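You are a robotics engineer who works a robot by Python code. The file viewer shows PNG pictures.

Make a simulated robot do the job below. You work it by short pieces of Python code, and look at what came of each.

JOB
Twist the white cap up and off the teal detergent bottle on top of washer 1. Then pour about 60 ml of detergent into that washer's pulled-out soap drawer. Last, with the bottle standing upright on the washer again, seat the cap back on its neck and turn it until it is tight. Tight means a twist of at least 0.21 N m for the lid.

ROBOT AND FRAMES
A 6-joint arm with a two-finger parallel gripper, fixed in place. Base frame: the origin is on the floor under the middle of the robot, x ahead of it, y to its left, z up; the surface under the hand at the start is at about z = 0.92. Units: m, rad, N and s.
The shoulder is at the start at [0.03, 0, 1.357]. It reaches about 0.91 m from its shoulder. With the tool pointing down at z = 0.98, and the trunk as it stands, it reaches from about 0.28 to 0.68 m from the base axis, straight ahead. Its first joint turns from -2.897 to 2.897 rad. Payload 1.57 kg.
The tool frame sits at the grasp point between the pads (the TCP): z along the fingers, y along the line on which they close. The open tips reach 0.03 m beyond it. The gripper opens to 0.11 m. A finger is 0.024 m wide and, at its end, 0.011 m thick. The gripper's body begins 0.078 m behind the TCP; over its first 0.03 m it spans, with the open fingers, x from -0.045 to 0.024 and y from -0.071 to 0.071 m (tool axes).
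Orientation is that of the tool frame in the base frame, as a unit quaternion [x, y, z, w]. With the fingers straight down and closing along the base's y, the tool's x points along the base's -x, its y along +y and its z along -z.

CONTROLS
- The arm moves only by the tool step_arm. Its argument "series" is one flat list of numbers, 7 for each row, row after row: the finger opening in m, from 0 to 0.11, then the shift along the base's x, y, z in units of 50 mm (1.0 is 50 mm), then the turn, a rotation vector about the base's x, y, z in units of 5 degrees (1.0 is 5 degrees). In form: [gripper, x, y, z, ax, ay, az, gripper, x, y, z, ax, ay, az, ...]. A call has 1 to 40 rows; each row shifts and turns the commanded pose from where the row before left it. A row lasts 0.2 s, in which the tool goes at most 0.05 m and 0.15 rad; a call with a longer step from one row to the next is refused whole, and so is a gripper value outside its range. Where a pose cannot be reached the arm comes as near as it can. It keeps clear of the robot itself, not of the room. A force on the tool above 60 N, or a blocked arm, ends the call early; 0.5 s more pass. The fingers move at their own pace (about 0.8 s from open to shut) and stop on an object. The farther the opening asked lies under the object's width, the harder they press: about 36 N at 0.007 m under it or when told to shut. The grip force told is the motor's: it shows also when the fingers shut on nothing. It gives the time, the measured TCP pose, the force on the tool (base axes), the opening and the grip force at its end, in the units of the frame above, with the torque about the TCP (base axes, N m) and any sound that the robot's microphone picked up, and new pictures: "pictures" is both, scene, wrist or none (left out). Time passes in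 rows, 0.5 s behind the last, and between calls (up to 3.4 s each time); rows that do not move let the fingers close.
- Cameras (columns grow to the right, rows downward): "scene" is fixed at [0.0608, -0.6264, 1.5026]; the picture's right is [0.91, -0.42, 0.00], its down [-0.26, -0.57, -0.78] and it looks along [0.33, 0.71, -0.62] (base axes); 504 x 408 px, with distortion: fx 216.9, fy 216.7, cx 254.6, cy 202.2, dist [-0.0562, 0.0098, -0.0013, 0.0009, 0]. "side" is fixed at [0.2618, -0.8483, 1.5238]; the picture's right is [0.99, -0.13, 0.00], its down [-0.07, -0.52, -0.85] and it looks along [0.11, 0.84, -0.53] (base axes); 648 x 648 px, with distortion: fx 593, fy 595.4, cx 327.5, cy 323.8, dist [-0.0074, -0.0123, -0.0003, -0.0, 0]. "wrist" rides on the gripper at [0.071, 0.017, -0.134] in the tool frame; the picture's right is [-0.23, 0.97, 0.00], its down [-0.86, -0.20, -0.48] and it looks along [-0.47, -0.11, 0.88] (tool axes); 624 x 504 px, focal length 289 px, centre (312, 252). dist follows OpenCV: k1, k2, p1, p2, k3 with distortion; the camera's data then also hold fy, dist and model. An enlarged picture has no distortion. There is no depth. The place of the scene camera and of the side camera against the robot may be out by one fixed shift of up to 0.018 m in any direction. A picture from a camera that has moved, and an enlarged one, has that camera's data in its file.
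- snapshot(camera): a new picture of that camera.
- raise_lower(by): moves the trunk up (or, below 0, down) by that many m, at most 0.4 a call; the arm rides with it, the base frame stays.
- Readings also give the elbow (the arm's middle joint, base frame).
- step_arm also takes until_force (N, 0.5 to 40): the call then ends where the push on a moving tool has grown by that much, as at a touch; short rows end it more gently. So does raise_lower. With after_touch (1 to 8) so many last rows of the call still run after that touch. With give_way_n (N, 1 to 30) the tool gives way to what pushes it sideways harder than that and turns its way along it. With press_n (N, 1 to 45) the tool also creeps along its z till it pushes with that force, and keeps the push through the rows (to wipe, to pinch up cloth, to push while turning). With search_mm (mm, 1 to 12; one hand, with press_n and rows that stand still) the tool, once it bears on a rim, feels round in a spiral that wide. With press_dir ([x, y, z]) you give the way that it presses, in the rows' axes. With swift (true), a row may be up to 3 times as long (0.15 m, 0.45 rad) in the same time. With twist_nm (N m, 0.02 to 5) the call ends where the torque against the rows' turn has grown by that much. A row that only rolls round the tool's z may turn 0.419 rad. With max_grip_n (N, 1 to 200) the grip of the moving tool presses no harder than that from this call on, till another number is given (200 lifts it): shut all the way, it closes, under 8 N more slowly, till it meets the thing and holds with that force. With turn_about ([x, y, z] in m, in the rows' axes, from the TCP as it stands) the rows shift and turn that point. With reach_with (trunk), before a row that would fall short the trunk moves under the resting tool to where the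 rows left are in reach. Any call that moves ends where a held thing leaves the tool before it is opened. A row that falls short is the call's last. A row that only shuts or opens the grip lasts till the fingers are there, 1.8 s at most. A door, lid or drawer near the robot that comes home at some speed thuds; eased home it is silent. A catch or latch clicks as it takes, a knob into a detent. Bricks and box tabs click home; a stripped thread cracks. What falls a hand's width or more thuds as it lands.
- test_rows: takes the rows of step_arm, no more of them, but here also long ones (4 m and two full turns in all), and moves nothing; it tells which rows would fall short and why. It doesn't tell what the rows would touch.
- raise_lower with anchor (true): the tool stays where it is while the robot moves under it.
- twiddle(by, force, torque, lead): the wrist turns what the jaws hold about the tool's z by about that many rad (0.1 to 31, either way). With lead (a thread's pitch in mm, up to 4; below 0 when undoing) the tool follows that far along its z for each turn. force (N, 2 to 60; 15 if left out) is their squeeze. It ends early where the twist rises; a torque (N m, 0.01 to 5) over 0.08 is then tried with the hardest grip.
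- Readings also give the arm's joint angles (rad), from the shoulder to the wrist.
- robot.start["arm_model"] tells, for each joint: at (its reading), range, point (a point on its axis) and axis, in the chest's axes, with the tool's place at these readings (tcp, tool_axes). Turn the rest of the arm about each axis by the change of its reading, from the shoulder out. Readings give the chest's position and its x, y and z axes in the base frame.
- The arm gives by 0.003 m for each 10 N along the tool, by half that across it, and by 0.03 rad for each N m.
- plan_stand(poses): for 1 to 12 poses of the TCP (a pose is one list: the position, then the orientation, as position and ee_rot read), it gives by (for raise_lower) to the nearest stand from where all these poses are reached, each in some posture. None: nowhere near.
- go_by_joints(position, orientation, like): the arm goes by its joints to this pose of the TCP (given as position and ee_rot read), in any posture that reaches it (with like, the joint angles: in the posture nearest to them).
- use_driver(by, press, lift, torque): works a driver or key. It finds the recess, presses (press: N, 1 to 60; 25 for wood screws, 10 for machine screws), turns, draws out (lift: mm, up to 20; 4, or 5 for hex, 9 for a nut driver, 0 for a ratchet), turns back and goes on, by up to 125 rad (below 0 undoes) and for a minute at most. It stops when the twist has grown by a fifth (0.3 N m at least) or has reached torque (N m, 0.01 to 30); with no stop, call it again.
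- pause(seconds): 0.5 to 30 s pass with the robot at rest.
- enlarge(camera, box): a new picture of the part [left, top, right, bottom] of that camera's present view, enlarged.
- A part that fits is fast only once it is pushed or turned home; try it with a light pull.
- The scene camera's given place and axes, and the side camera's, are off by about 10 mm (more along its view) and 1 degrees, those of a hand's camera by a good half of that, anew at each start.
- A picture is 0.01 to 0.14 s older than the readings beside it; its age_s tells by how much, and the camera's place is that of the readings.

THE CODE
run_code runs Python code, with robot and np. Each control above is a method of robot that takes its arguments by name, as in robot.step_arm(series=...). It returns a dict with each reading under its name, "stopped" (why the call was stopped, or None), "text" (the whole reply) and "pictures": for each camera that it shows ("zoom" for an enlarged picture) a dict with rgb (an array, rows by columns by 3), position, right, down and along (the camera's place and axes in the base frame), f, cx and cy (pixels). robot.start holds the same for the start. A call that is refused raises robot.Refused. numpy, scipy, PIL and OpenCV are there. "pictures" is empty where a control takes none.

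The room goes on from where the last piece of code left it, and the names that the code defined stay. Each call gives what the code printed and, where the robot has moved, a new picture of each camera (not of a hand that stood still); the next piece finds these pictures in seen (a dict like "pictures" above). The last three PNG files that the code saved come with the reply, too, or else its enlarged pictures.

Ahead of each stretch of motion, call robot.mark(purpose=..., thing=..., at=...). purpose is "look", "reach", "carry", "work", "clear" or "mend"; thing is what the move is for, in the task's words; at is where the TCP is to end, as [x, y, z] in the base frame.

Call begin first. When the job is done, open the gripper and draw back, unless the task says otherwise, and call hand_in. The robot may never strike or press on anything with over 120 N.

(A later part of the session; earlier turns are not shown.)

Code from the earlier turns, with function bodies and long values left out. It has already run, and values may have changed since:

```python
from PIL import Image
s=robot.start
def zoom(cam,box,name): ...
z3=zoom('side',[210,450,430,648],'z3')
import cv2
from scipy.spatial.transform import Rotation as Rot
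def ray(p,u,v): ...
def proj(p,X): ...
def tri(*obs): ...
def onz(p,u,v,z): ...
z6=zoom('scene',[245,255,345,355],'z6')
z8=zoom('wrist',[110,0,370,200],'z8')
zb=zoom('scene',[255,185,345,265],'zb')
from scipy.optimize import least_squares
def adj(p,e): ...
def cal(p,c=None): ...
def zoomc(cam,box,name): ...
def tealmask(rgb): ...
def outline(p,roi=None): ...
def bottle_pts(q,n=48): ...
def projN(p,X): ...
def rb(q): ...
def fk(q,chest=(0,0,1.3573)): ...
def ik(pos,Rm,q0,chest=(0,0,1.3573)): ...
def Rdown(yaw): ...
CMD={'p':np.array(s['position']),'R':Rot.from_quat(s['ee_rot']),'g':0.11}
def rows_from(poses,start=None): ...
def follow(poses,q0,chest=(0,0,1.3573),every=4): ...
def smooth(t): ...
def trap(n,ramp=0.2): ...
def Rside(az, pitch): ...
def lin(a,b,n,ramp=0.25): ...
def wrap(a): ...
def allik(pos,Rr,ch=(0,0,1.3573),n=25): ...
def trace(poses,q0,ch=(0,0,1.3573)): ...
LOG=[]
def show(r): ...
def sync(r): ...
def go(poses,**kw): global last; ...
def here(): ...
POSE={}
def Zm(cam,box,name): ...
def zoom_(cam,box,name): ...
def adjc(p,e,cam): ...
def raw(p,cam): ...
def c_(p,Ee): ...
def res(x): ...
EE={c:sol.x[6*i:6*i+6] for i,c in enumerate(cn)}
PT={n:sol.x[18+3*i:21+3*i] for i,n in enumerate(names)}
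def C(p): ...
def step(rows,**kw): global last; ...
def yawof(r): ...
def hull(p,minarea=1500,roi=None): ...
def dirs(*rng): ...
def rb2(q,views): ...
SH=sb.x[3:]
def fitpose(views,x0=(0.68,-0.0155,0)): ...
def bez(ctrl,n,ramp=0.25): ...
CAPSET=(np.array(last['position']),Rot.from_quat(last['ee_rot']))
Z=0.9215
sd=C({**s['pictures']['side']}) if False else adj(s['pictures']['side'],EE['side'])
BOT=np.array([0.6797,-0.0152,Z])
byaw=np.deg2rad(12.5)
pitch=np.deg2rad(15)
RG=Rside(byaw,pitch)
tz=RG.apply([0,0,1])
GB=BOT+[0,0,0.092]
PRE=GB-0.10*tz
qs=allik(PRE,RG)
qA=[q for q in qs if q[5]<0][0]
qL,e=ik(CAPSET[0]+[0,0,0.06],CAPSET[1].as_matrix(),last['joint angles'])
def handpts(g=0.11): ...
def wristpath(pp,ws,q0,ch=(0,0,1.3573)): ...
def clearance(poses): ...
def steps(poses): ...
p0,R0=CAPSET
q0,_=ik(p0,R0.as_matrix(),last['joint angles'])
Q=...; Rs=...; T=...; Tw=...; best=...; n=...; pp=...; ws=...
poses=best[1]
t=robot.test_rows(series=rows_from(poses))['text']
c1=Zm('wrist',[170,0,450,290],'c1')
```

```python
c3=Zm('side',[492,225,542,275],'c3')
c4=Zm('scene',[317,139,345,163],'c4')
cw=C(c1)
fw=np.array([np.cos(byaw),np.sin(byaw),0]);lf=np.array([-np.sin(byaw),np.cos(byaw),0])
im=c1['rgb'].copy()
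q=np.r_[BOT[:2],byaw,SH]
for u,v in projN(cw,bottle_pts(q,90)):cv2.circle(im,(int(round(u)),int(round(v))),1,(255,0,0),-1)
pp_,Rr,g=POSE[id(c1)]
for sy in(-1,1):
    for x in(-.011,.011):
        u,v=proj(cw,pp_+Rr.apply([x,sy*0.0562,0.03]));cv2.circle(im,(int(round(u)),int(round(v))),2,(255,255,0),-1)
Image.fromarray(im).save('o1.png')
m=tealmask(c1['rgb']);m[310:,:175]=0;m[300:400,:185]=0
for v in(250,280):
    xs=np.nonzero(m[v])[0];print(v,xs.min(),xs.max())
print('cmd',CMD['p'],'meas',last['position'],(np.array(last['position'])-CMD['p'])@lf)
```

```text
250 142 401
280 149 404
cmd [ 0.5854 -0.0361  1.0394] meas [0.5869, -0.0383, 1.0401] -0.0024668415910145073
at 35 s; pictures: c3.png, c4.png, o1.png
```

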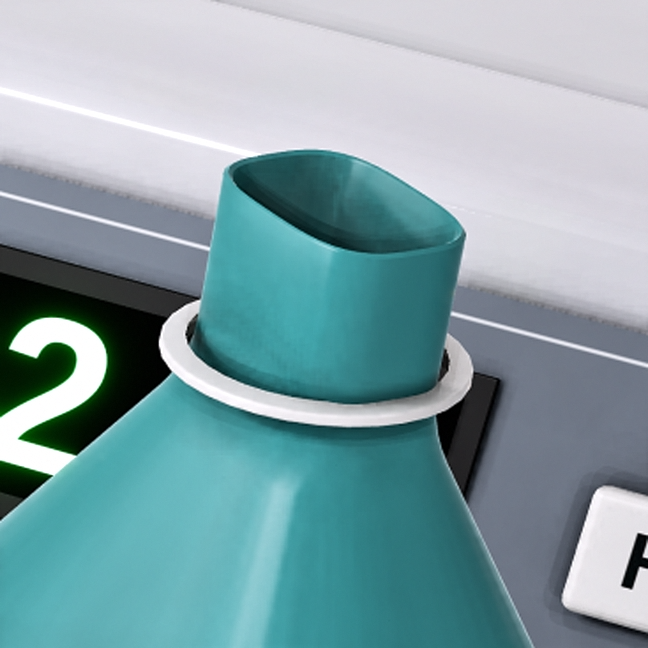

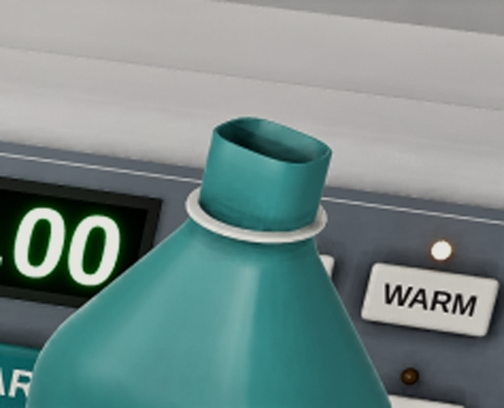

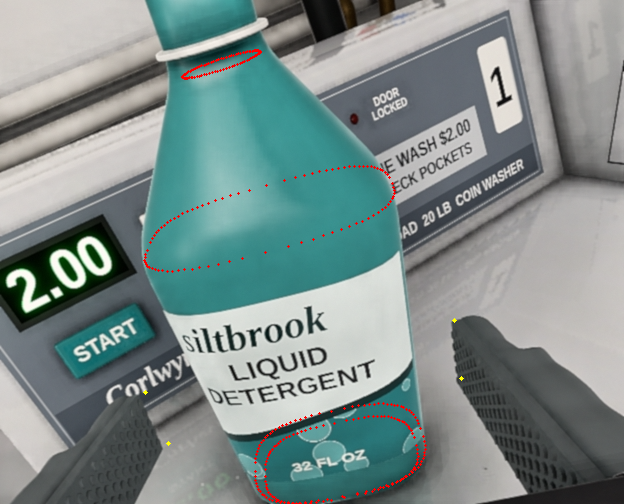

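```python
print('mouth',tri((C(c3),346,201),(C(c4),273,142)))
for uv in[(226,172),(465,236),(350,252),(330,150),(420,250),(270,215)]:
    X=onz(C(c3),*uv,1.148)-BOT;print(round(X@fw,4),round(X@lf,4))
CMD['p']=CMD['p']+0.7*(np.array(last['position'])-CMD['p'])
a=here();b=(0.11,GB,RG)
T=trap(8,0.3)
poses=[(0.11,a[1]+(GB-a[1])*t+lf*((GB-a[1])@lf)*(min(1,3*t)-t),RG) for t in T]
r=go(poses)
print((np.array(r['position'])-GB)@np.c_[fw,lf])
c5=Zm('wrist',[150,30,480,330],'c5')
```

```text
mouth (array([ 0.6806, -0.0157,  1.148 ]), [0.0003, 0.0003])
-0.0073 0.0127
0.0085 -0.0141
-0.0075 -0.0132
0.0089 0.014
0.0008 -0.0157
-0.01 -0.0004
{'time_s': 37.5, 'position': [0.6789, -0.0155, 1.0143], 'ee_rot': [0.788, 0.085, 0.605, -0.068], 'wrist_force': [0.3, -0.3, 0.4], 'wrist_torque': [-0.02, 0.0, 0.0], 'grip_width': 0.1101, 'gripper_force': 0.0, 'joint angles': [0.159, 1.384, 0.0, 1.618, 0.0, -1.396, -2.684], 'chest position': [0.0001, -0.0002, 1.357], 'stopped': None}
["joints allow a turn about the tool's z of: [5.585, -0.175]"]
[-0.0008 -0.0001]
at 37 s; pictures: scene, wrist, side, c5.png
```

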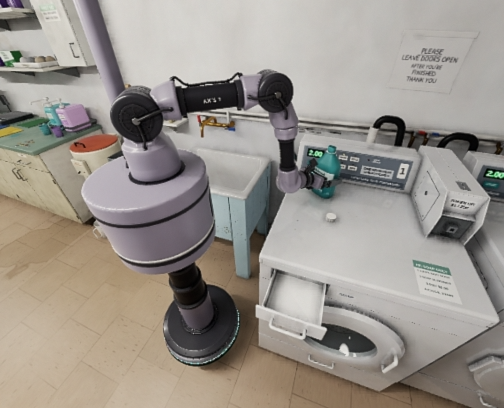

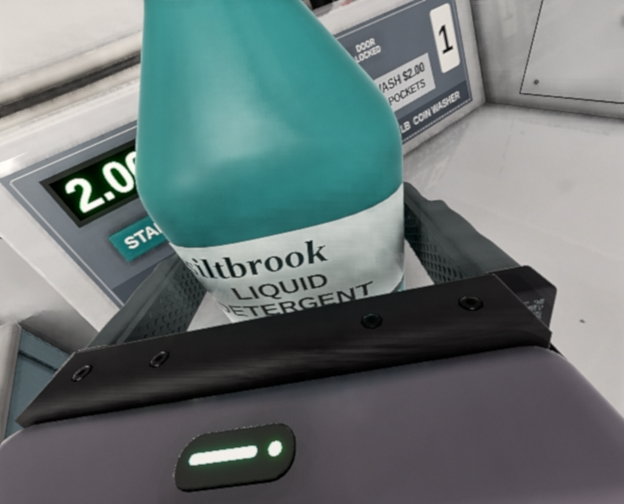

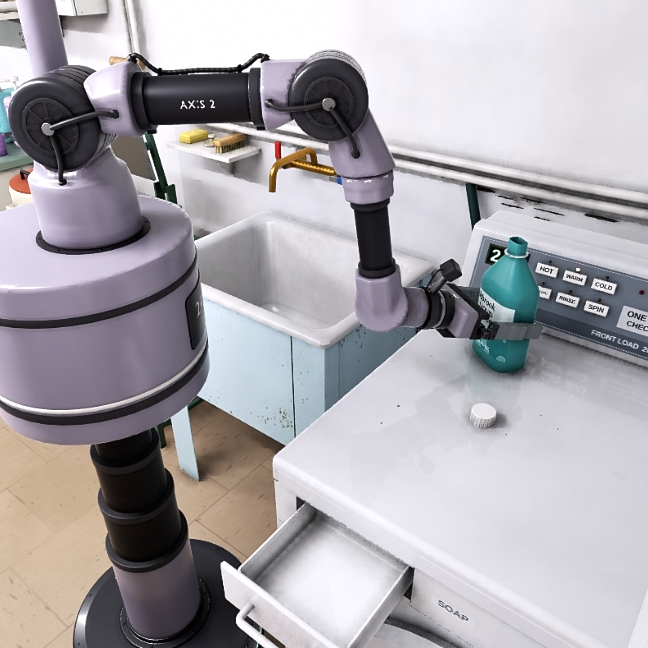

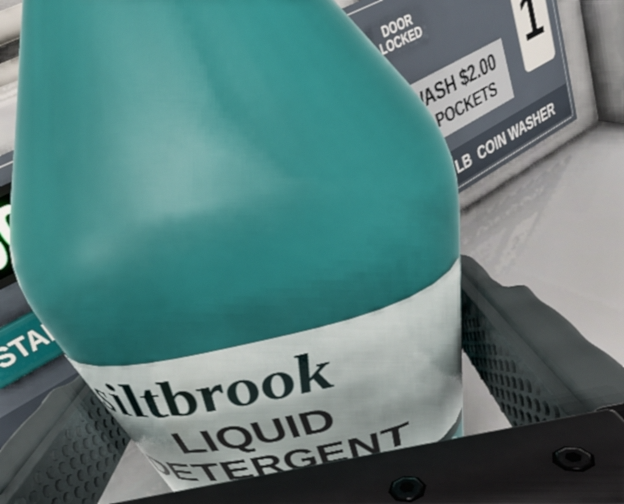

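```python
def weigh(T=10):
    global last
    r=robot.pause(seconds=T);last=r
    print('t',r['time_s'],'mean force',r['mean force'],'torque',r['wrist_torque'],'pos',r['position'],'grip',r['grip_width']);return np.array(r['mean force'])
tare=weigh(8)
r=go([(0.0,GB,RG)],max_grip_n=27)
GRASP=(np.array(r['position']),Rot.from_quat(r['ee_rot']))
c6=Zm('side',[430,225,590,385],'c6')
robot.mark(purpose='carry',thing='teal detergent bottle',at=[float(x) for x in GB+[0,0,0.04]-0.01*fw])
r=go(lin(here(),(0.0,GB+[0,0,0.04]-0.01*fw,RG),5,0.4))
W0=weigh(10)
c7=Zm('side',[430,200,590,385],'c7')
```

```text
t 45.5 mean force [-0.01, 0.03, 0.03] torque [-0.01, -0.02, 0.02] pos [0.6789, -0.0156, 1.0143] grip 0.1101
{'time_s': 46.2, 'position': [0.6789, -0.0159, 1.0143], 'ee_rot': [0.788, 0.086, 0.606, -0.068], 'wrist_force': [2.3, -1.2, -0.5], 'mean force': [0.82, -0.39, 0.14], 'wrist_torque': [-0.03, 0.0, -0.01], 'grip_width': 0.1026, 'gripper_force': 25.3, 'joint angles': [0.159, 1.382, 0.0, 1.62, 0.002, -1.396, -2.684], 'chest position': [-0.0001, -0.0001, 1.3571], 'stopped': None}
["joints allow a turn about the tool's z of: [5.585, -0.175]"]
{'time_s': 47.5, 'position': [0.6688, -0.0172, 1.0537], 'ee_rot': [0.79, 0.085, 0.603, -0.068], 'wrist_force': [-0.2, -0.7, -10.7], 'wrist_torque': [0.01, 0.03, 0.02], 'grip_width': 0.1026, 'gripper_force': 25.8, 'joint angles': [0.164, 1.262, 0.0, 1.749, -0.002, -1.401, -2.686], 'chest position': [0.0012, 0.0006, 1.356], 'stopped': None}
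["joints allow a turn about the tool's z of: [5.585, -0.175]"]
t 57.5 mean force [0.06, 0.02, -11.05] torque [-0.02, 0.03, 0.0] pos [0.6694, -0.017, 1.0522] grip 0.1026
at 58 s; pictures: scene, wrist, side, c6.png, c7.png
```

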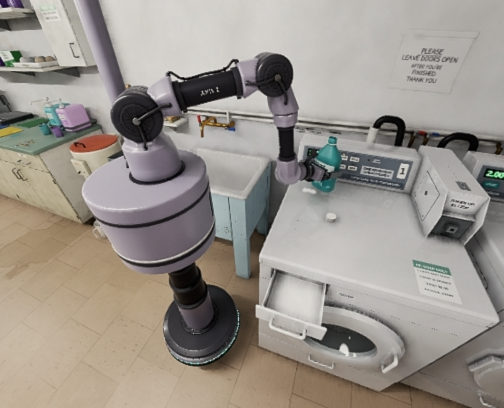

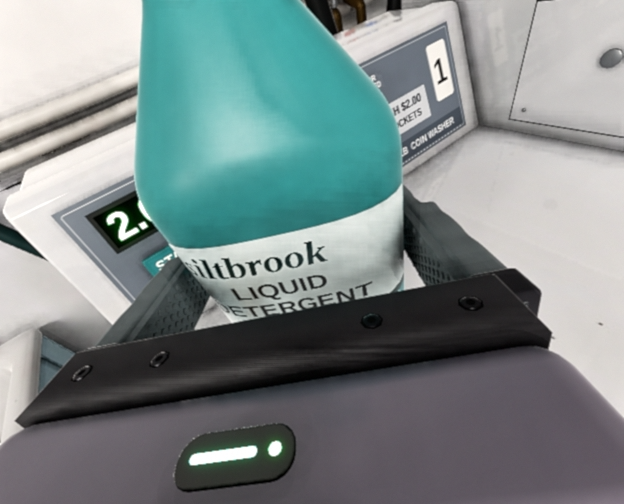

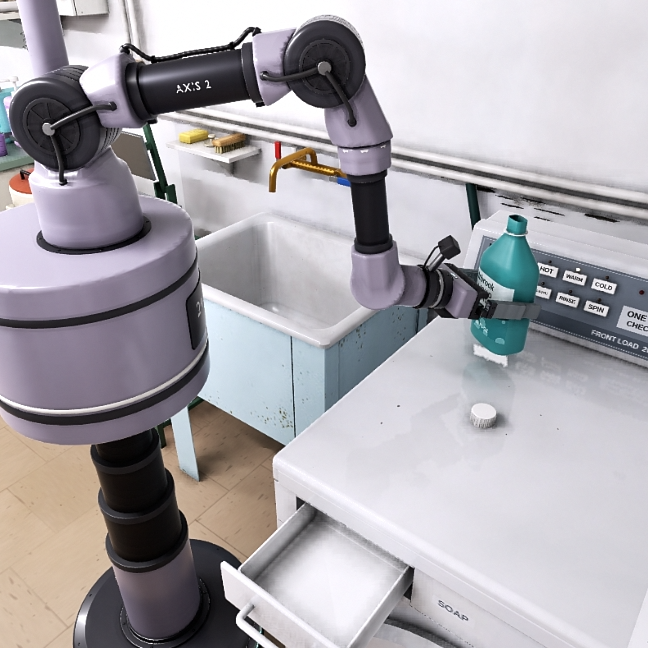

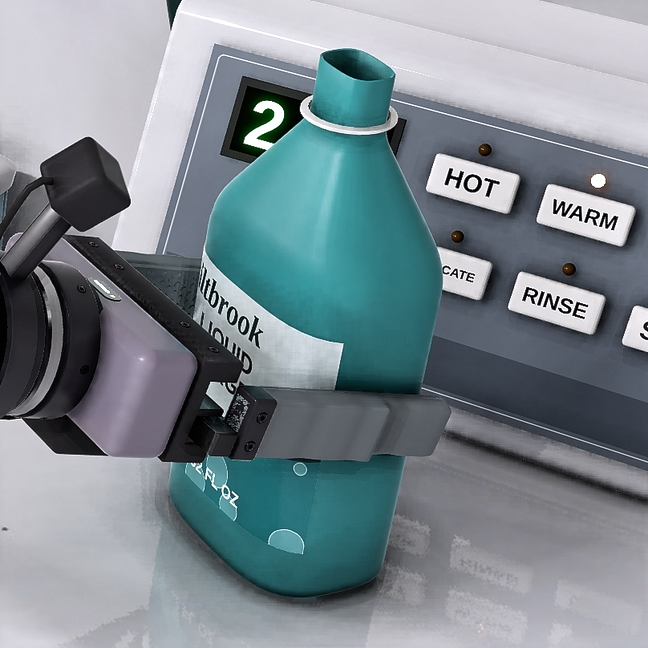

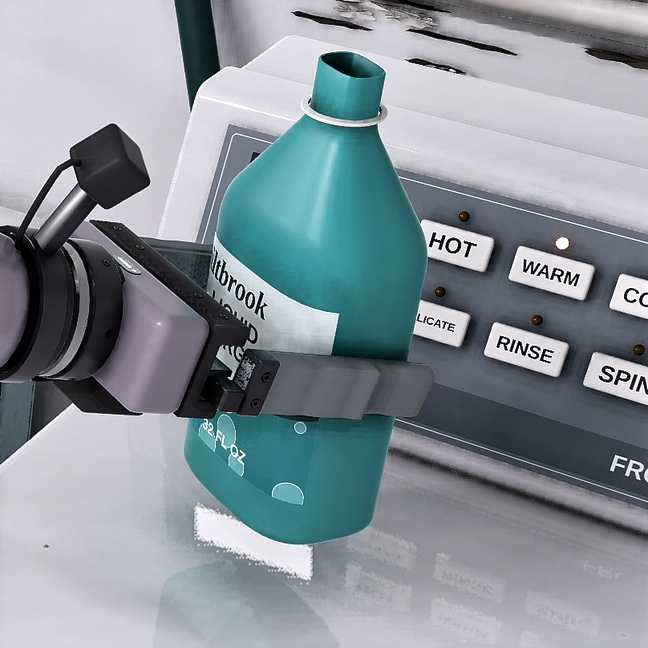

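```python
# washer frame
fe=[onz(C(z8),343,0,0.917),onz(C(z8),147,503,0.917)]
U=(fe[1]-fe[0]);U/=np.linalg.norm(U);W=np.array([-U[1],U[0],0]);print(U,np.rad2deg(np.arctan2(W[1],W[0])))
def uw(X): return np.array([np.dot(X,U),np.dot(X,W),X[2]])
print('front edge',uw(fe[0]),uw(fe[1]))
for n,X in [('corner',tri((C(z3),187,72),(C(zb),46,355))[0]),('inFL',tri((C(z3),88,397),(C(z6),123,199))[0]),('inFR',tri((C(z3),402,634),(C(z6),347,280),(C(z8),91,169))[0]),('pFL',PT['drawer_fl']),('pFR',PT['drawer_fr']),
  ('handleL',tri((C(z3),85,545),(C(z6),153,281))[0]),('handleR',tri((C(z6),283,331),(C(z8),62,82))[0]),('floorBL',tri((C(z3),308,250),(C(z6),180,100))[0]),('floorFR',onz(C(z8),140,185,0.815))]:print(n,uw(X))
print('back',uw(onz(C(z3),285,203,0.854)),uw(onz(C(z3),585,385,0.854)))
# capacity against tilt
gx,gy,gz=np.meshgrid(np.arange(-.036,.036,.001)+.0005,np.arange(-.052,.052,.001)+.0005,np.arange(0.002,.2265,.001)+.0005,indexing='ij')
sc=np.interp(gz,[0,0.006,0.146,0.152,0.200,0.2265],[0.92,1,1,0.96,0.30,0.30])
ins=(abs(gx/(0.0357*sc-.001))**3+abs(gy/(0.0512*sc-.001))**3)<1
vy,vz=gy[ins],gz[ins];print('volume',ins.sum()/1000)
def capacity(th):
    th=np.deg2rad(th);h=vz*np.cos(th)-vy*np.sin(th);return (h<0.2265*np.cos(th)-0.0145*np.sin(th)).sum()/1000
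print([(t,round(capacity(t))) for t in range(30,96,5)])
```

```text
[ 0.7078 -0.7064  0.    ] 45.05724968313792
front edge [0.3875 0.0346 0.917 ] [0.7518 0.0346 0.917 ]
corner [0.3337 0.0405 0.914 ]
inFL [ 0.3906 -0.0938  0.8552]
inFR [ 0.5619 -0.0947  0.8531]
pFL [ 0.3764 -0.1074  0.872 ]
pFR [ 0.5766 -0.1064  0.8695]
handleL [ 0.428  -0.1356  0.8345]
handleR [ 0.5239 -0.1356  0.8351]
floorBL [0.4076 0.032  0.8307]
floorFR [ 0.5593 -0.0767  0.815 ]
back [0.3904 0.0457 0.854 ] [0.5636 0.0456 0.854 ]
volume 1059.164
[(30, 1055), (35, 1054), (40, 1053), (45, 1052), (50, 1048), (55, 1031), (60, 1003), (65, 961), (70, 895), (75, 783), (80, 637), (85, 488), (90, 348), (95, 201)]
at 58 s; pictures: none, as the robot has not moved
```

```python
RB0=Rot.from_euler('z',byaw)
BOT=np.array([0.6800,-0.0155,Z])
T_in_B=(RB0.inv().apply(GRASP[0]-BOT),RB0.inv()*GRASP[1])
LIP=np.array([0,-0.015,0.2265])
AZ=np.deg2rad(45)
def Rb(az,tilt): return Rot.from_euler('z',az)*Rot.from_euler('x',np.deg2rad(tilt))
def tcp_of(ref,RB,pt=LIP): return (0.0,np.array(ref)+RB.apply(T_in_B[0]-pt),RB*T_in_B[1])
def fromuw(u,w,z): return U*u+W*w+np.array([0,0,z])
t_=np.linspace(0,2*np.pi,32,endpoint=False)
sx=np.sign(np.cos(t_))*abs(np.cos(t_))**(2/3);sy=np.sign(np.sin(t_))*abs(np.sin(t_))**(2/3)
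BP=np.vstack([np.c_[0.0357*k*sx,0.0512*k*sy,0*t_+z] for z in np.r_[np.arange(0,0.2265,0.008),0.2265] for k in[np.interp(z,[0,0.149,0.2,0.2265],[1,1,.3,.3])]])
def boxpts(lo,hi,d=0.008):
    g=np.stack(np.meshgrid(*[np.linspace(l,h,int((h-l)/d)+2) for l,h in zip(lo,hi)]),-1).reshape(-1,3);return g
HP=np.vstack([boxpts((-.012,.051,-.078),(.012,.071,.03)),boxpts((-.012,-.071,-.078),(.012,-.051,.03)),boxpts((-.045,-.072,-.11),(.024,.072,-.078)),boxpts((-.055,-.06,-.16),(.03,.06,-.11)),boxpts((-.045,-.045,-.28),(.045,.045,-.16),0.015),boxpts((0.03,-.005,-.16),(.10,.04,-.11))])
OBS={'washer':((0.333,0.035,0),(1.02,0.7,0.9215)),'drawer':((0.386,-0.098,0.80),(0.567,0.04,0.856)),'front':((0.371,-0.113,0.79),(0.582,-0.097,0.873)),'handle':((0.42,-0.145,0.825),(0.53,-0.11,0.843))}
cu=uw(np.r_[CAPSET[0][:2],0]);OBS['cap']=((cu[0]-.02,cu[1]-.02,0.92),(cu[0]+.02,cu[1]+.02,0.942))
Muw=np.c_[U,W,[0,0,1]]
def clear_(pose):
    g,p,Rr=pose;RB=Rr*T_in_B[1].inv();o=p-RB.apply(T_in_B[0]);out={}
    for nm,X in(('bottle',RB.apply(BP)+o),('hand',Rr.apply(HP)+p)):
        Y=X@Muw
        for k,(lo,hi) in OBS.items(): out[nm+'-'+k]=np.linalg.norm(np.maximum(0,np.maximum(np.array(lo)-Y,Y-np.array(hi))),axis=1).min()
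        out[nm+'-robot']=np.linalg.norm(X[:,:2],axis=1).min()-0.175
    k=min(out,key=out.get);return k,round(float(out[k]),3)
for u0 in(0.445,0.46):
  for tilt in(50,55,60,65,70,75,80):
    for z in np.arange(0.90,1.1,0.005):
        k,d=clear_(tcp_of(fromuw(u0,-0.03,z),Rb(AZ,tilt)))
        if d>=0.018:print(u0,tilt,round(z,3),k,d);break
```

```text
0.445 50 1.035 hand-front 0.02
0.445 55 1.02 hand-front 0.021
0.445 60 1.005 hand-front 0.02
0.445 65 0.99 hand-front 0.018
0.445 70 0.98 hand-front 0.018
0.445 75 0.975 hand-front 0.022
0.445 80 0.965 hand-front 0.02
0.46 50 1.035 hand-front 0.018
0.46 55 1.03 hand-front 0.022
0.46 60 1.015 hand-front 0.022
0.46 65 1.0 hand-front 0.02
0.46 70 0.985 hand-front 0.018
0.46 75 0.975 hand-front 0.018
0.46 80 0.965 hand-front 0.018
at 58 s; pictures: none, as the robot has not moved
```

```python
def Rb(az,tilt,spin=0): return Rot.from_euler('z',az)*Rot.from_euler('x',np.deg2rad(tilt))*Rot.from_euler('z',np.deg2rad(spin))
qn=np.array(last['joint angles'])
for azd,spin in((45,0),(45,-20),(35,-20),(35,-30),(25,-25)):
  o=[]
  for tilt in(55,65,75):
    for z in np.arange(0.90,1.1,0.005):
        ps=tcp_of(fromuw(0.45,-0.03,z),Rb(np.deg2rad(azd),tilt,spin))
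        k,d=clear_(ps)
        if d>=0.018:o.append((tilt,round(float(z),3),k));break
  q,e=ik(ps[1],ps[2].as_matrix(),[1.4,1.7,0,1.2,-1.5,-2.1,-0.8])
  print(azd,spin,o,ps[2].apply([0,0,1]),np.round(q,2),round(e,3))
```

```text
45 0 [(55, 1.02, 'hand-front'), (65, 0.995, 'hand-front'), (75, 0.975, 'hand-front')] [ 0.5079  0.859  -0.0642] [ 1.46  1.74  0.    1.11 -1.74 -2.16 -0.9 ] 0.0
45 -20 [(55, 1.0, 'hand-drawer'), (65, 0.97, 'hand-front'), (75, 0.945, 'hand-front')] [ 0.5278  0.7578 -0.3837] [ 1.46  1.56  0.    1.43 -2.   -1.54 -1.19] 0.0
35 -20 [(55, 1.05, 'bottle-washer'), (65, 1.015, 'bottle-washer'), (75, 0.99, 'bottle-washer')] [ 0.6513  0.6546 -0.3837] [ 1.48  1.4   0.    1.71 -1.87 -1.41 -1.33] 0.0
35 -30 [(55, 1.05, 'bottle-washer'), (65, 1.015, 'bottle-washer'), (75, 0.99, 'bottle-washer')] [ 0.616   0.5816 -0.5313] [ 1.44  1.3   0.    1.86 -1.87 -1.17 -1.41] 0.0
25 -25 [(55, 1.08, 'bottle-washer'), (65, 1.045, 'bottle-washer'), (75, 1.02, 'hand-washer')] [ 0.7346  0.4997 -0.459 ] [ 1.46  1.25  0.    1.99 -1.67 -1.23 -1.5 ] 0.0
at 58 s; pictures: none, as the robot has not moved
```

```python
U0,W0_=0.452,-0.031
def lipz(t): return float(np.interp(t,[45,55,60,65,70,75,80,90],[1.035,1.003,0.988,0.973,0.96,0.948,0.94,0.93]))
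def pourpose(t,u=None): return tcp_of(fromuw(U0 if u is None else u,W0_,lipz(t)),Rb(AZ,t,-20))
print([(t,clear_(pourpose(t))) for t in range(45,91,5)])
e=pourpose(45);a=here();n=30
pp,T=bez([a[1],a[1]+[-0.12,-0.03,0.025],fromuw(0.39,0.02,1.09),fromuw(0.385,-0.04,1.08),e[1]],n,0.22)
ti=np.clip((np.arange(1,n+1)/n-0.52)/0.48,0,1);ti=45*(0.35*ti+0.65*smooth(ti))
CARRY=[(0.0,p,Rb(AZ,tt,-32.5+12.5*smooth(min(1,t*1.3)))*T_in_B[1]) for p,t,tt in zip(pp,T,ti)]
for i,ps in enumerate(CARRY):
    RB=ps[2]*T_in_B[1].inv();print(i,uw(ps[1]),round(ti[i]),'lip',uw(ps[1]+RB.apply(LIP-T_in_B[0])),clear_(ps))
steps(CARRY);q=trace(CARRY+[pourpose(t) for t in range(50,86,5)],last['joint angles'])
print(robot.test_rows(series=rows_from(CARRY+[pourpose(t) for t in range(50,86,5)]))['text'])
```

```text
[(45, ('bottle-washer', 0.026)), (50, ('hand-drawer', 0.021)), (55, ('hand-drawer', 0.02)), (60, ('hand-drawer', 0.019)), (65, ('hand-front', 0.019)), (70, ('hand-front', 0.018)), (75, ('hand-front', 0.019)), (80, ('hand-front', 0.022)), (85, ('hand-front', 0.026)), (90, ('hand-front', 0.029))]
0 [0.4855 0.4593 1.0539] 0 lip [0.4986 0.4523 1.1876] ('bottle-washer', 0.04)
1 [0.4828 0.4545 1.0549] 0 lip [0.4959 0.4475 1.1886] ('bottle-washer', 0.041)
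2 [0.4785 0.4461 1.0566] 0 lip [0.4917 0.4391 1.1903] ('bottle-washer', 0.042)
3 [0.4731 0.4341 1.0587] 0 lip [0.4863 0.4272 1.1924] ('bottle-washer', 0.044)
4 [0.4669 0.4184 1.0611] 0 lip [0.4801 0.4115 1.1948] ('bottle-washer', 0.047)
5 [0.4602 0.3988 1.0636] 0 lip [0.4734 0.392  1.1973] ('bottle-washer', 0.049)
6 [0.453  0.3753 1.0663] 0 lip [0.4663 0.3686 1.2   ] ('bottle-cap', 0.052)
7 [0.4465 0.3512 1.0686] 0 lip [0.4599 0.3447 1.2023] ('bottle-cap', 0.048)
8 [0.4405 0.3269 1.0706] 0 lip [0.454  0.3206 1.2043] ('bottle-cap', 0.048)
9 [0.4349 0.3025 1.0723] 0 lip [0.4485 0.2964 1.206 ] ('bottle-cap', 0.053)
10 [0.4297 0.278  1.0737] 0 lip [0.4434 0.2722 1.2074] ('bottle-cap', 0.058)
11 [0.4248 0.2534 1.0748] 0 lip [0.4386 0.2478 1.2085] ('bottle-washer', 0.061)
12 [0.4202 0.2288 1.0757] 0 lip [0.4341 0.2234 1.2094] ('bottle-washer', 0.061)
13 [0.4157 0.2041 1.0761] 0 lip [0.4297 0.199  1.2098] ('bottle-washer', 0.062)
14 [0.4114 0.1794 1.0762] 0 lip [0.4255 0.1745 1.2099] ('bottle-washer', 0.062)
15 [0.4072 0.1547 1.0758] 1 lip [0.4225 0.15   1.2093] ('bottle-washer', 0.061)
16 [0.4031 0.13   1.0747] 2 lip [0.4227 0.1255 1.2078] ('bottle-washer', 0.058)
17 [0.3989 0.1053 1.0729] 5 lip [0.4243 0.101  1.205 ] ('bottle-washer', 0.055)
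18 [0.3947 0.0807 1.0701] 8 lip [0.4271 0.0766 1.2006] ('bottle-washer', 0.05)
19 [0.3903 0.0564 1.0659] 11 lip [0.4307 0.0523 1.1942] ('bottle-washer', 0.043)
20 [0.3856 0.0327 1.0595] 15 lip [0.4344 0.0286 1.1848] ('bottle-washer', 0.035)
21 [0.3802 0.0102 1.0498] 19 lip [0.4377 0.0062 1.1713] ('bottle-washer', 0.027)
22 [ 0.3739 -0.009   1.0351] 23 lip [ 0.4401 -0.0131  1.1522] ('bottle-washer', 0.023)
23 [ 0.3669 -0.0218  1.0153] 27 lip [ 0.4413 -0.0258  1.1273] ('bottle-washer', 0.023)
24 [ 0.3608 -0.027   0.996 ] 31 lip [ 0.4427 -0.031   1.1027] ('bottle-washer', 0.027)
25 [ 0.3559 -0.0283  0.9797] 35 lip [ 0.4445 -0.0324  1.0809] ('bottle-washer', 0.029)
26 [ 0.3521 -0.0281  0.967 ] 38 lip [ 0.4465 -0.0322  1.0628] ('bottle-washer', 0.029)
27 [ 0.3494 -0.0276  0.9579] 41 lip [ 0.4484 -0.0317  1.0489] ('bottle-washer', 0.027)
28 [ 0.3478 -0.0271  0.9524] 44 lip [ 0.4503 -0.0312  1.0395] ('bottle-washer', 0.026)
29 [ 0.3473 -0.0269  0.9506] 45 lip [ 0.452 -0.031  1.035] ('bottle-washer', 0.026)
max shift 0.025082565641992977 max turn 0.0720897322394627 n 30
   end [ 1.44  1.56  0.    1.39 -2.01 -1.64 -0.95] err 0.0 maxstep 0.12 lim margin [1.35 0.5  0.38 0.85 1.14 0.15] min|j6| 1.4
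every row is in reach
at 58 s; pictures: scene, wrist, side
```

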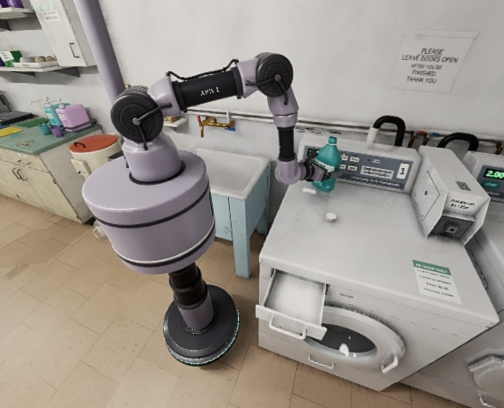

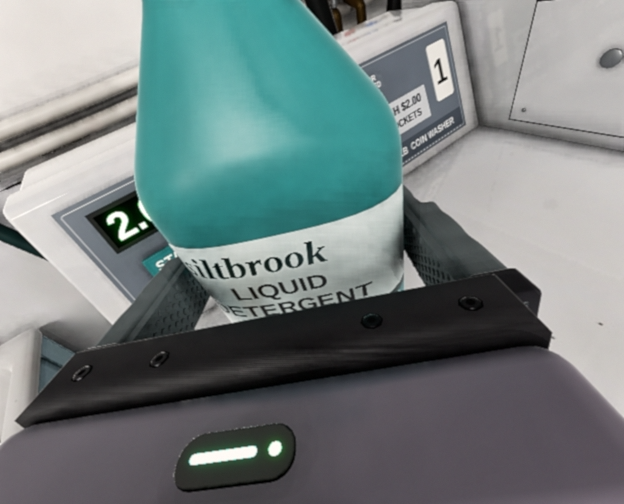

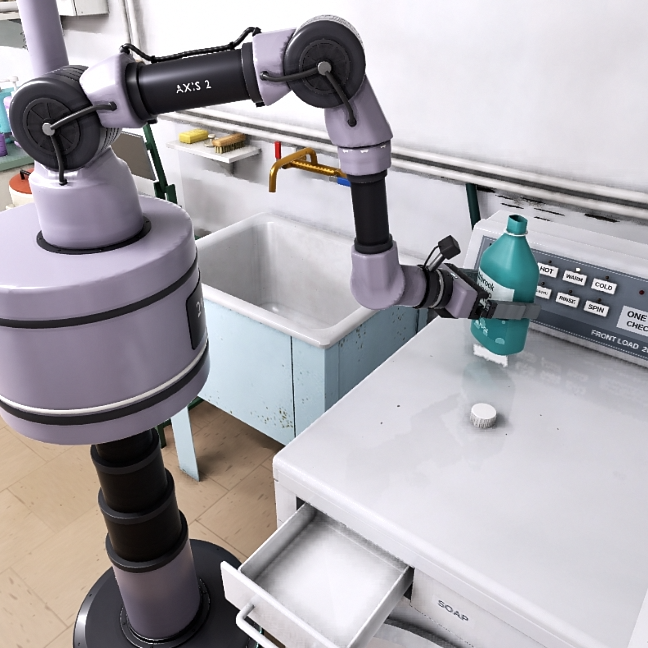

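```python
def lipz(t): return float(np.interp(t,[28,36,45,55,60,65,70,75,80,90],[1.10,1.068,1.035,1.003,0.988,0.973,0.96,0.948,0.94,0.93]))
e=pourpose(28);a=here();n=27
pp,T=bez([a[1],a[1]+[-0.12,-0.03,0.025],fromuw(0.40,0.03,1.085),fromuw(0.385,-0.035,1.07),e[1]],n,0.25)
ti=np.clip((np.arange(1,n+1)/n-0.58)/0.42,0,1);ti=28*smooth(ti)
CARRY=[(0.0,p,Rb(AZ,tt,-32.5+12.5*smooth(min(1,t*1.3)))*T_in_B[1]) for p,t,tt in zip(pp,T,ti)]
cl=[clear_(ps) for ps in CARRY+[pourpose(t) for t in range(28,50,3)]];print(min(cl,key=lambda x:x[1]));steps(CARRY)
assert min(c[1] for c in cl)>0.018
t=robot.test_rows(series=rows_from(CARRY))['text'];print(t);assert 'every row' in t
robot.mark(purpose='carry',thing='teal detergent bottle',at=[float(x) for x in e[1]])
r=go(CARRY)
Wa=weigh(12)
d1=Zm('side',[170,330,450,648],'d1')
d2=Zm('scene',[225,190,345,350],'d2')
```

```text
('bottle-washer', 0.021)
max shift 0.0270196991614898 max turn 0.06441615647666862 n 27
every row is in reach
{'time_s': 63.3, 'position': [0.248, -0.2857, 0.987], 'ee_rot': [0.831, 0.041, 0.473, -0.29], 'wrist_force': [0.5, -0.2, -10.4], 'wrist_torque': [-0.06, -0.02, -0.03], 'grip_width': 0.1026, 'gripper_force': 25.4, 'joint angles': [1.496, 1.361, 0.0, 1.672, -1.71, -1.464, -2.121], 'chest position': [0.0007, 0.0004, 1.3561], 'stopped': None}
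["joints allow a turn about the tool's z of: [5.061, -0.873]"]
t 75.3 mean force [-0.05, 0.02, -11.04] torque [-0.1, 0.01, 0.0] pos [0.2479, -0.2857, 0.9871] grip 0.1026
at 75 s; pictures: scene, wrist, side, d1.png, d2.png
```

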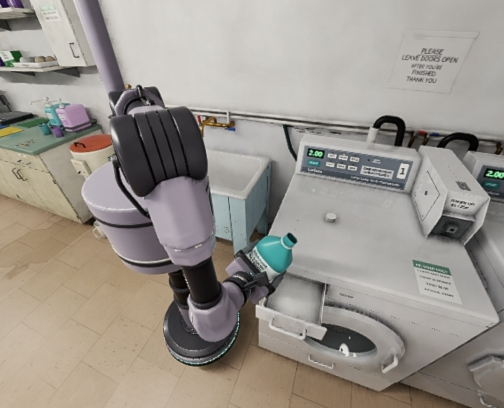

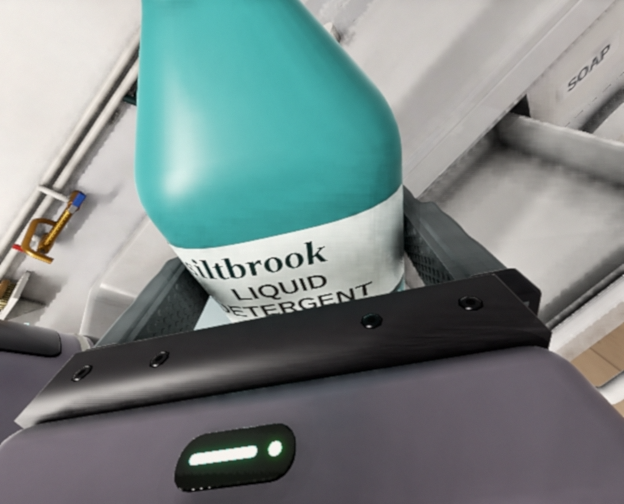

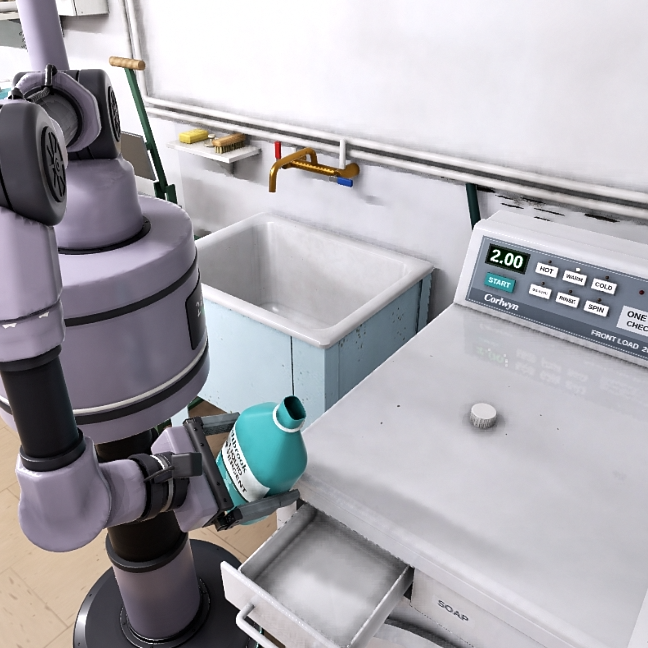

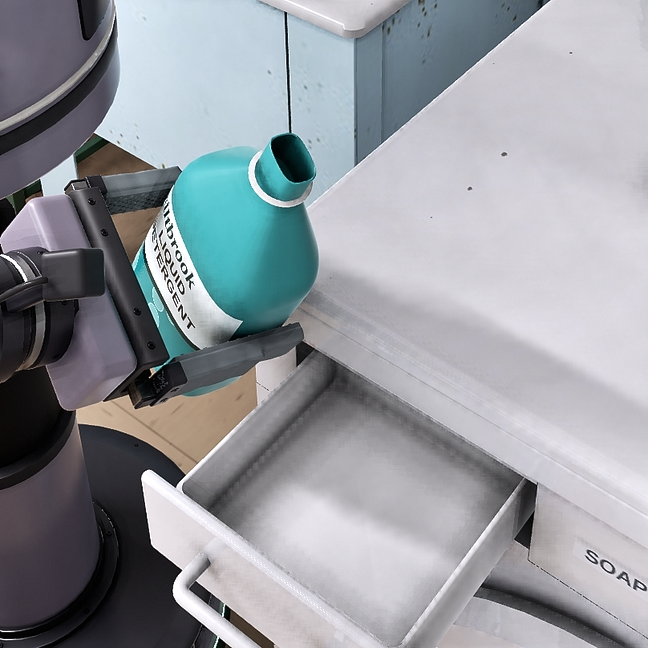

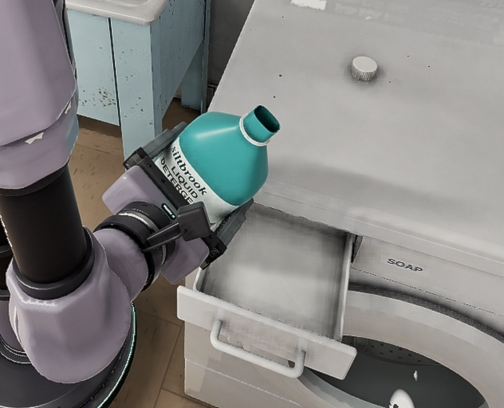

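```python
X,e_=tri((C(d1),293,158),(C(d2),266,118));print('mouth seen',uw(X),e_)
def bottle_now(r=None):
    r=r or last;Rr=Rot.from_quat(r['ee_rot']);RB=Rr*T_in_B[1].inv();o=np.array(r['position'])-RB.apply(T_in_B[0]);return o,RB
o,RB=bottle_now();print('mouth model',uw(o+RB.apply([0,0,0.2265])),'tilt',np.rad2deg(np.arccos(RB.apply([0,0,1])[2])))
TILT=28
def tip(t1,n,ramp=0.3,**kw):
    global TILT
    ps=[pourpose(TILT+(t1-TILT)*t) for t in trap(n,ramp)];TILT=t1
    global last
    r=robot.step_arm(series=rows_from(ps),**kw);last=r;LOG.append(r);CMD['p']=ps[-1][1];CMD['R']=ps[-1][2]
    o,RB=bottle_now(r);print('t',r['time_s'],'tilt',round(np.rad2deg(np.arccos(RB.apply([0,0,1])[2])),1),'lip',uw(o+RB.apply(LIP)),'F',r['wrist_force'],r['stopped']);return r
robot.mark(purpose='work',thing='detergent into the soap drawer',at=[float(x) for x in pourpose(65)[1]])
tip(46,9)
Wb=weigh(3)
d1=Zm('side',[240,420,420,648],'d1')
o,RB=bottle_now();m=proj(adj(s['pictures']['side'],EE['side']),o+RB.apply([0,0,0.22]))
d2=Zm('side',[int(m[0]-35),int(m[1]-35),int(m[0]+35),int(m[1]+35)],'d2')
```

```text
mouth seen [ 0.4384 -0.0257  1.1062] [0.0005, 0.0005]
mouth model [ 0.4405 -0.0258  1.1049] tilt 28.10199154466211
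t 77.3 tilt 46.1 lip [ 0.4506 -0.0302  1.0316] F [0.0, -0.1, -11.9] None
t 80.3 mean force [-0.02, 0.03, -10.98] torque [-0.08, -0.03, -0.03] pos [0.2252, -0.2619, 0.9493] grip 0.1026
at 80 s; pictures: scene, wrist, side, d1.png, d2.png
```

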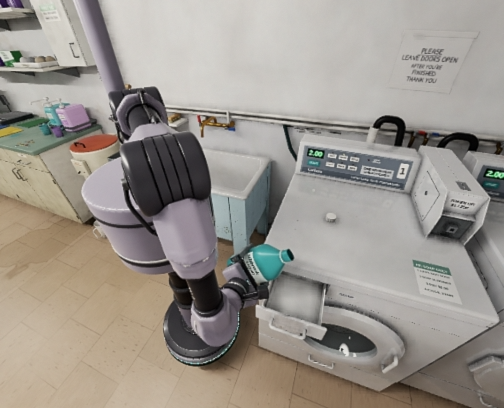

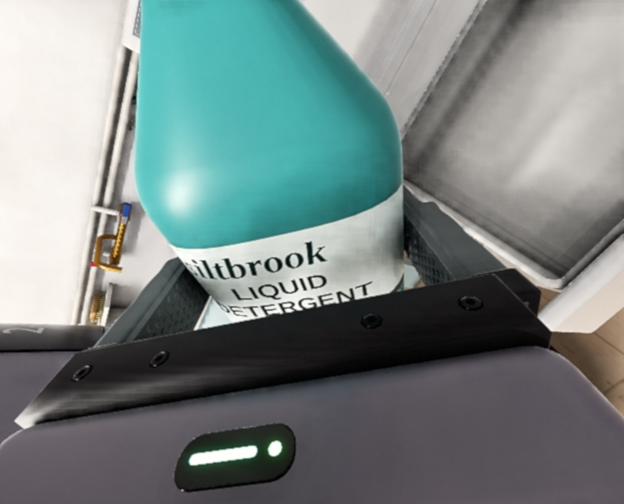

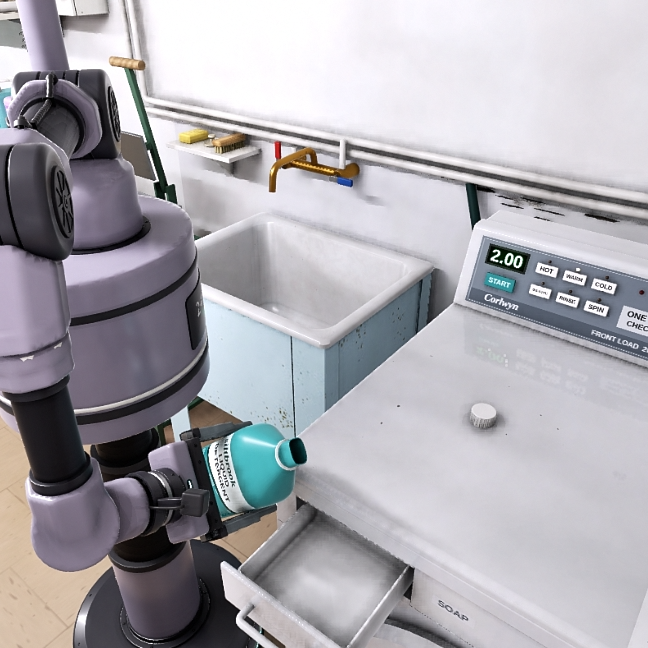

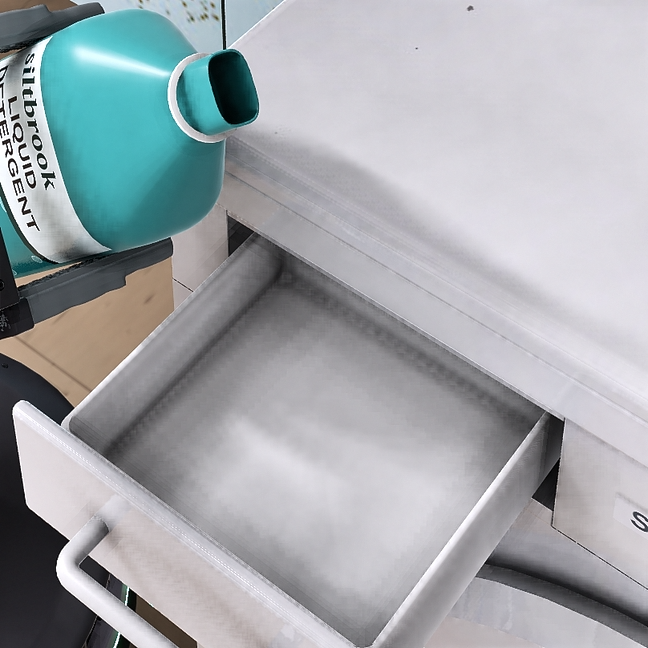

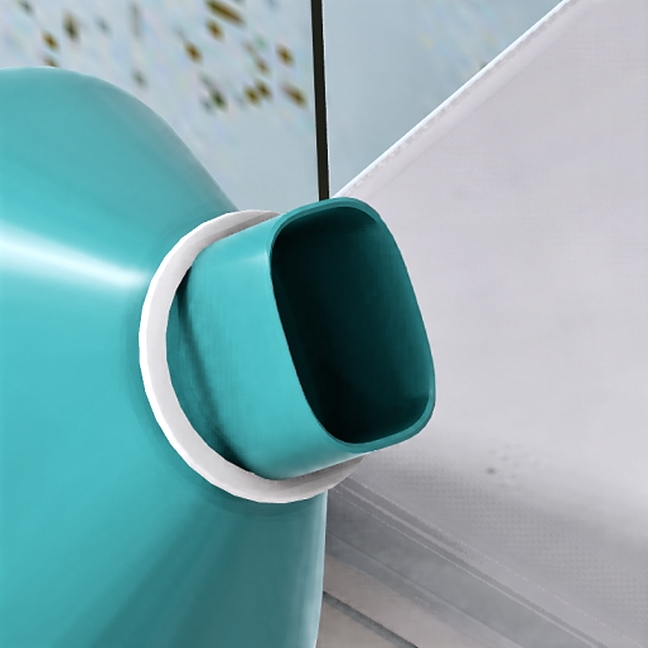

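```python
vx=gx[ins];mk=vz>0.226
def capacity(th,spin=-20):
    up=Rb(0,th,spin).inv().apply([0,0,1]);h=vx*up[0]+vy*up[1]+vz*up[2]
    top=vz>=vz.max()-1e-6
    return (h<h[top].min()).sum()/1000
print([(t,round(capacity(t))) for t in range(50,91,2)])
def look():
    global d1,d2
    d1=Zm('side',[240,440,420,648],'d1')
    o,RB=bottle_now();m=proj(adj(s['pictures']['side'],EE['side']),o+RB.apply([0,0,0.22]))
    d2=Zm('side',[int(m[0]-35),int(m[1]-30),int(m[0]+35),int(m[1]+40)],'d2')
tip(56,7)
Wb=weigh(2)
look()
```

```text
[(50, 1048), (52, 1044), (54, 1038), (56, 1029), (58, 1020), (60, 1008), (62, 994), (64, 977), (66, 957), (68, 933), (70, 904), (72, 868), (74, 822), (76, 767), (78, 707), (80, 646), (82, 584), (84, 521), (86, 459), (88, 398), (90, 337)]
t 82.2 tilt 56.3 lip [ 0.4508 -0.0314  0.9991] F [0.3, -0.5, -12.3] None
t 84.2 mean force [0.14, 0.0, -11.03] torque [-0.08, -0.02, 0.03] pos [0.2155, -0.2534, 0.9369] grip 0.1026
at 84 s; pictures: scene, wrist, side, d1.png, d2.png
```

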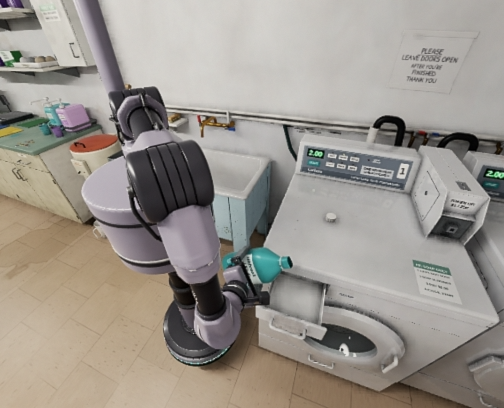

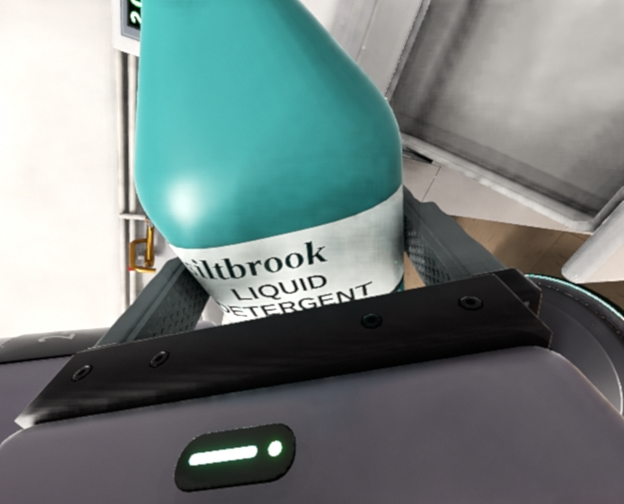

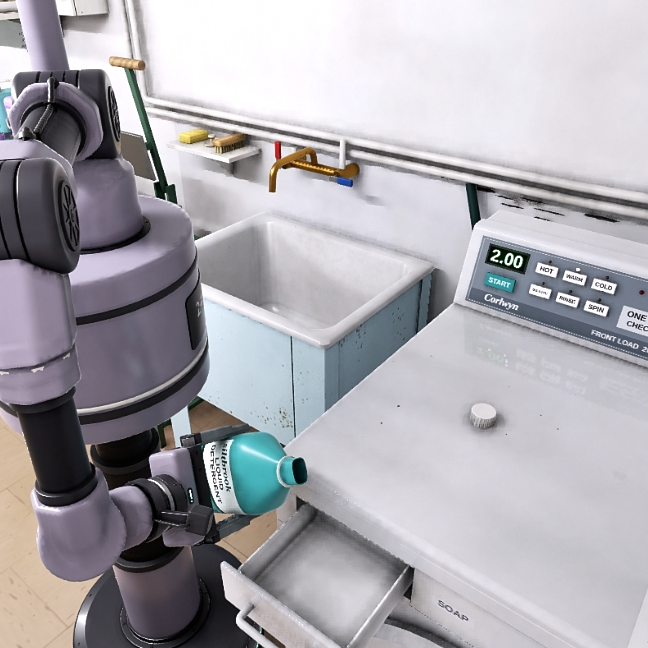

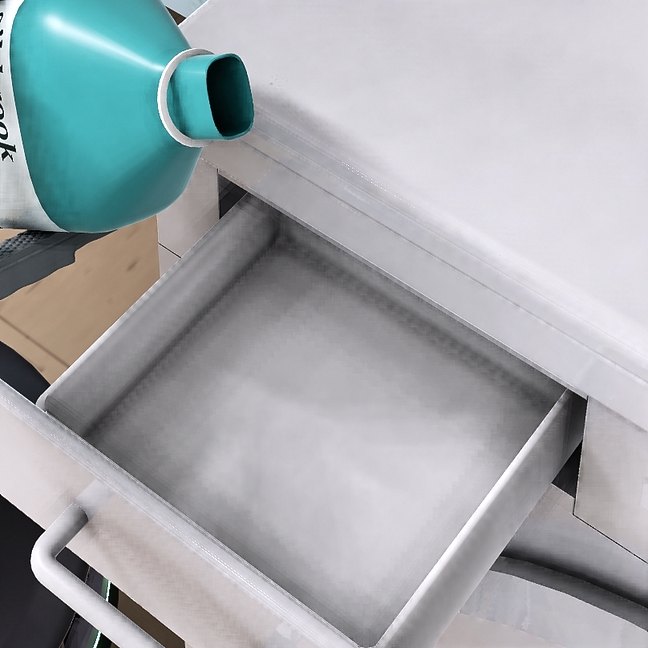

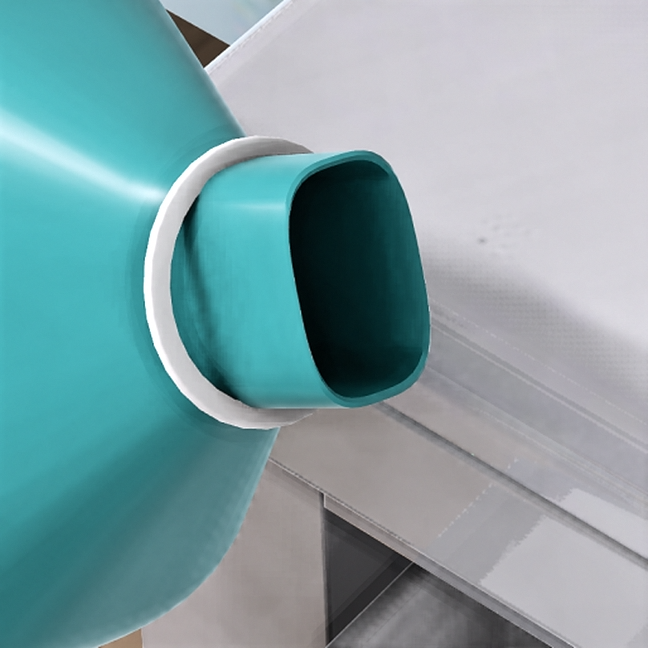

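```python
def drawer_colour():
    p=Zm('side',[240,440,420,648],'d1');q=C(p)
    poly=projN(q,np.array([fromuw(u,w,0.825) for u,w in[(0.41,-0.06),(0.53,-0.06),(0.53,0.025),(0.41,0.025)]]))
    m=np.zeros(p['rgb'].shape[:2],np.uint8);cv2.fillPoly(m,[poly.astype(np.int32)],1)
    a=p['rgb'].astype(int);ch=a.max(2)-a.min(2)
    return int(((ch>25)&(m>0)).sum())
def neck_colour():
    o,RB=bottle_now();m=proj(adj(s['pictures']['side'],EE['side']),o+RB.apply([0,0,0.22]))
    p=Zm('side',[int(m[0]-35),int(m[1]-30),int(m[0]+35),int(m[1]+40)],'d2');q=C(p)
    poly=projN(q,o+RB.apply(np.c_[0.008*sx,0.012*sy,0*sx+0.2265]))
    mk=np.zeros(p['rgb'].shape[:2],np.uint8);cv2.fillPoly(mk,[poly.astype(np.int32)],1)
    a=p['rgb'].astype(int)
    return int((((abs(a[...,2]-a[...,1])>14)|(a[...,0]>a[...,1]))&(a.max(2)>25)&(mk>0)).sum())
print(drawer_colour(),neck_colour())
for t1,n in((61,4),(65,4),(68,3)):
    tip(t1,n)
    dc,nc=drawer_colour(),neck_colour();print(dc,nc)
    if dc>20 or nc>150:break
```

```text
0 0
t 85.2 tilt 61.3 lip [ 0.451  -0.0327  0.9842] F [-0.4, 0.4, -10.5] None
0 0
t 86.4 tilt 65.4 lip [ 0.4499 -0.0329  0.9725] F [0.1, -0.1, -10.9] None
0 0
t 87.1 tilt 68.0 lip [ 0.4513 -0.0305  0.9649] F [0.4, -0.2, -10.5] None
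0 0
at 88 s; pictures: scene, wrist, side, d1.png, d2.png
```

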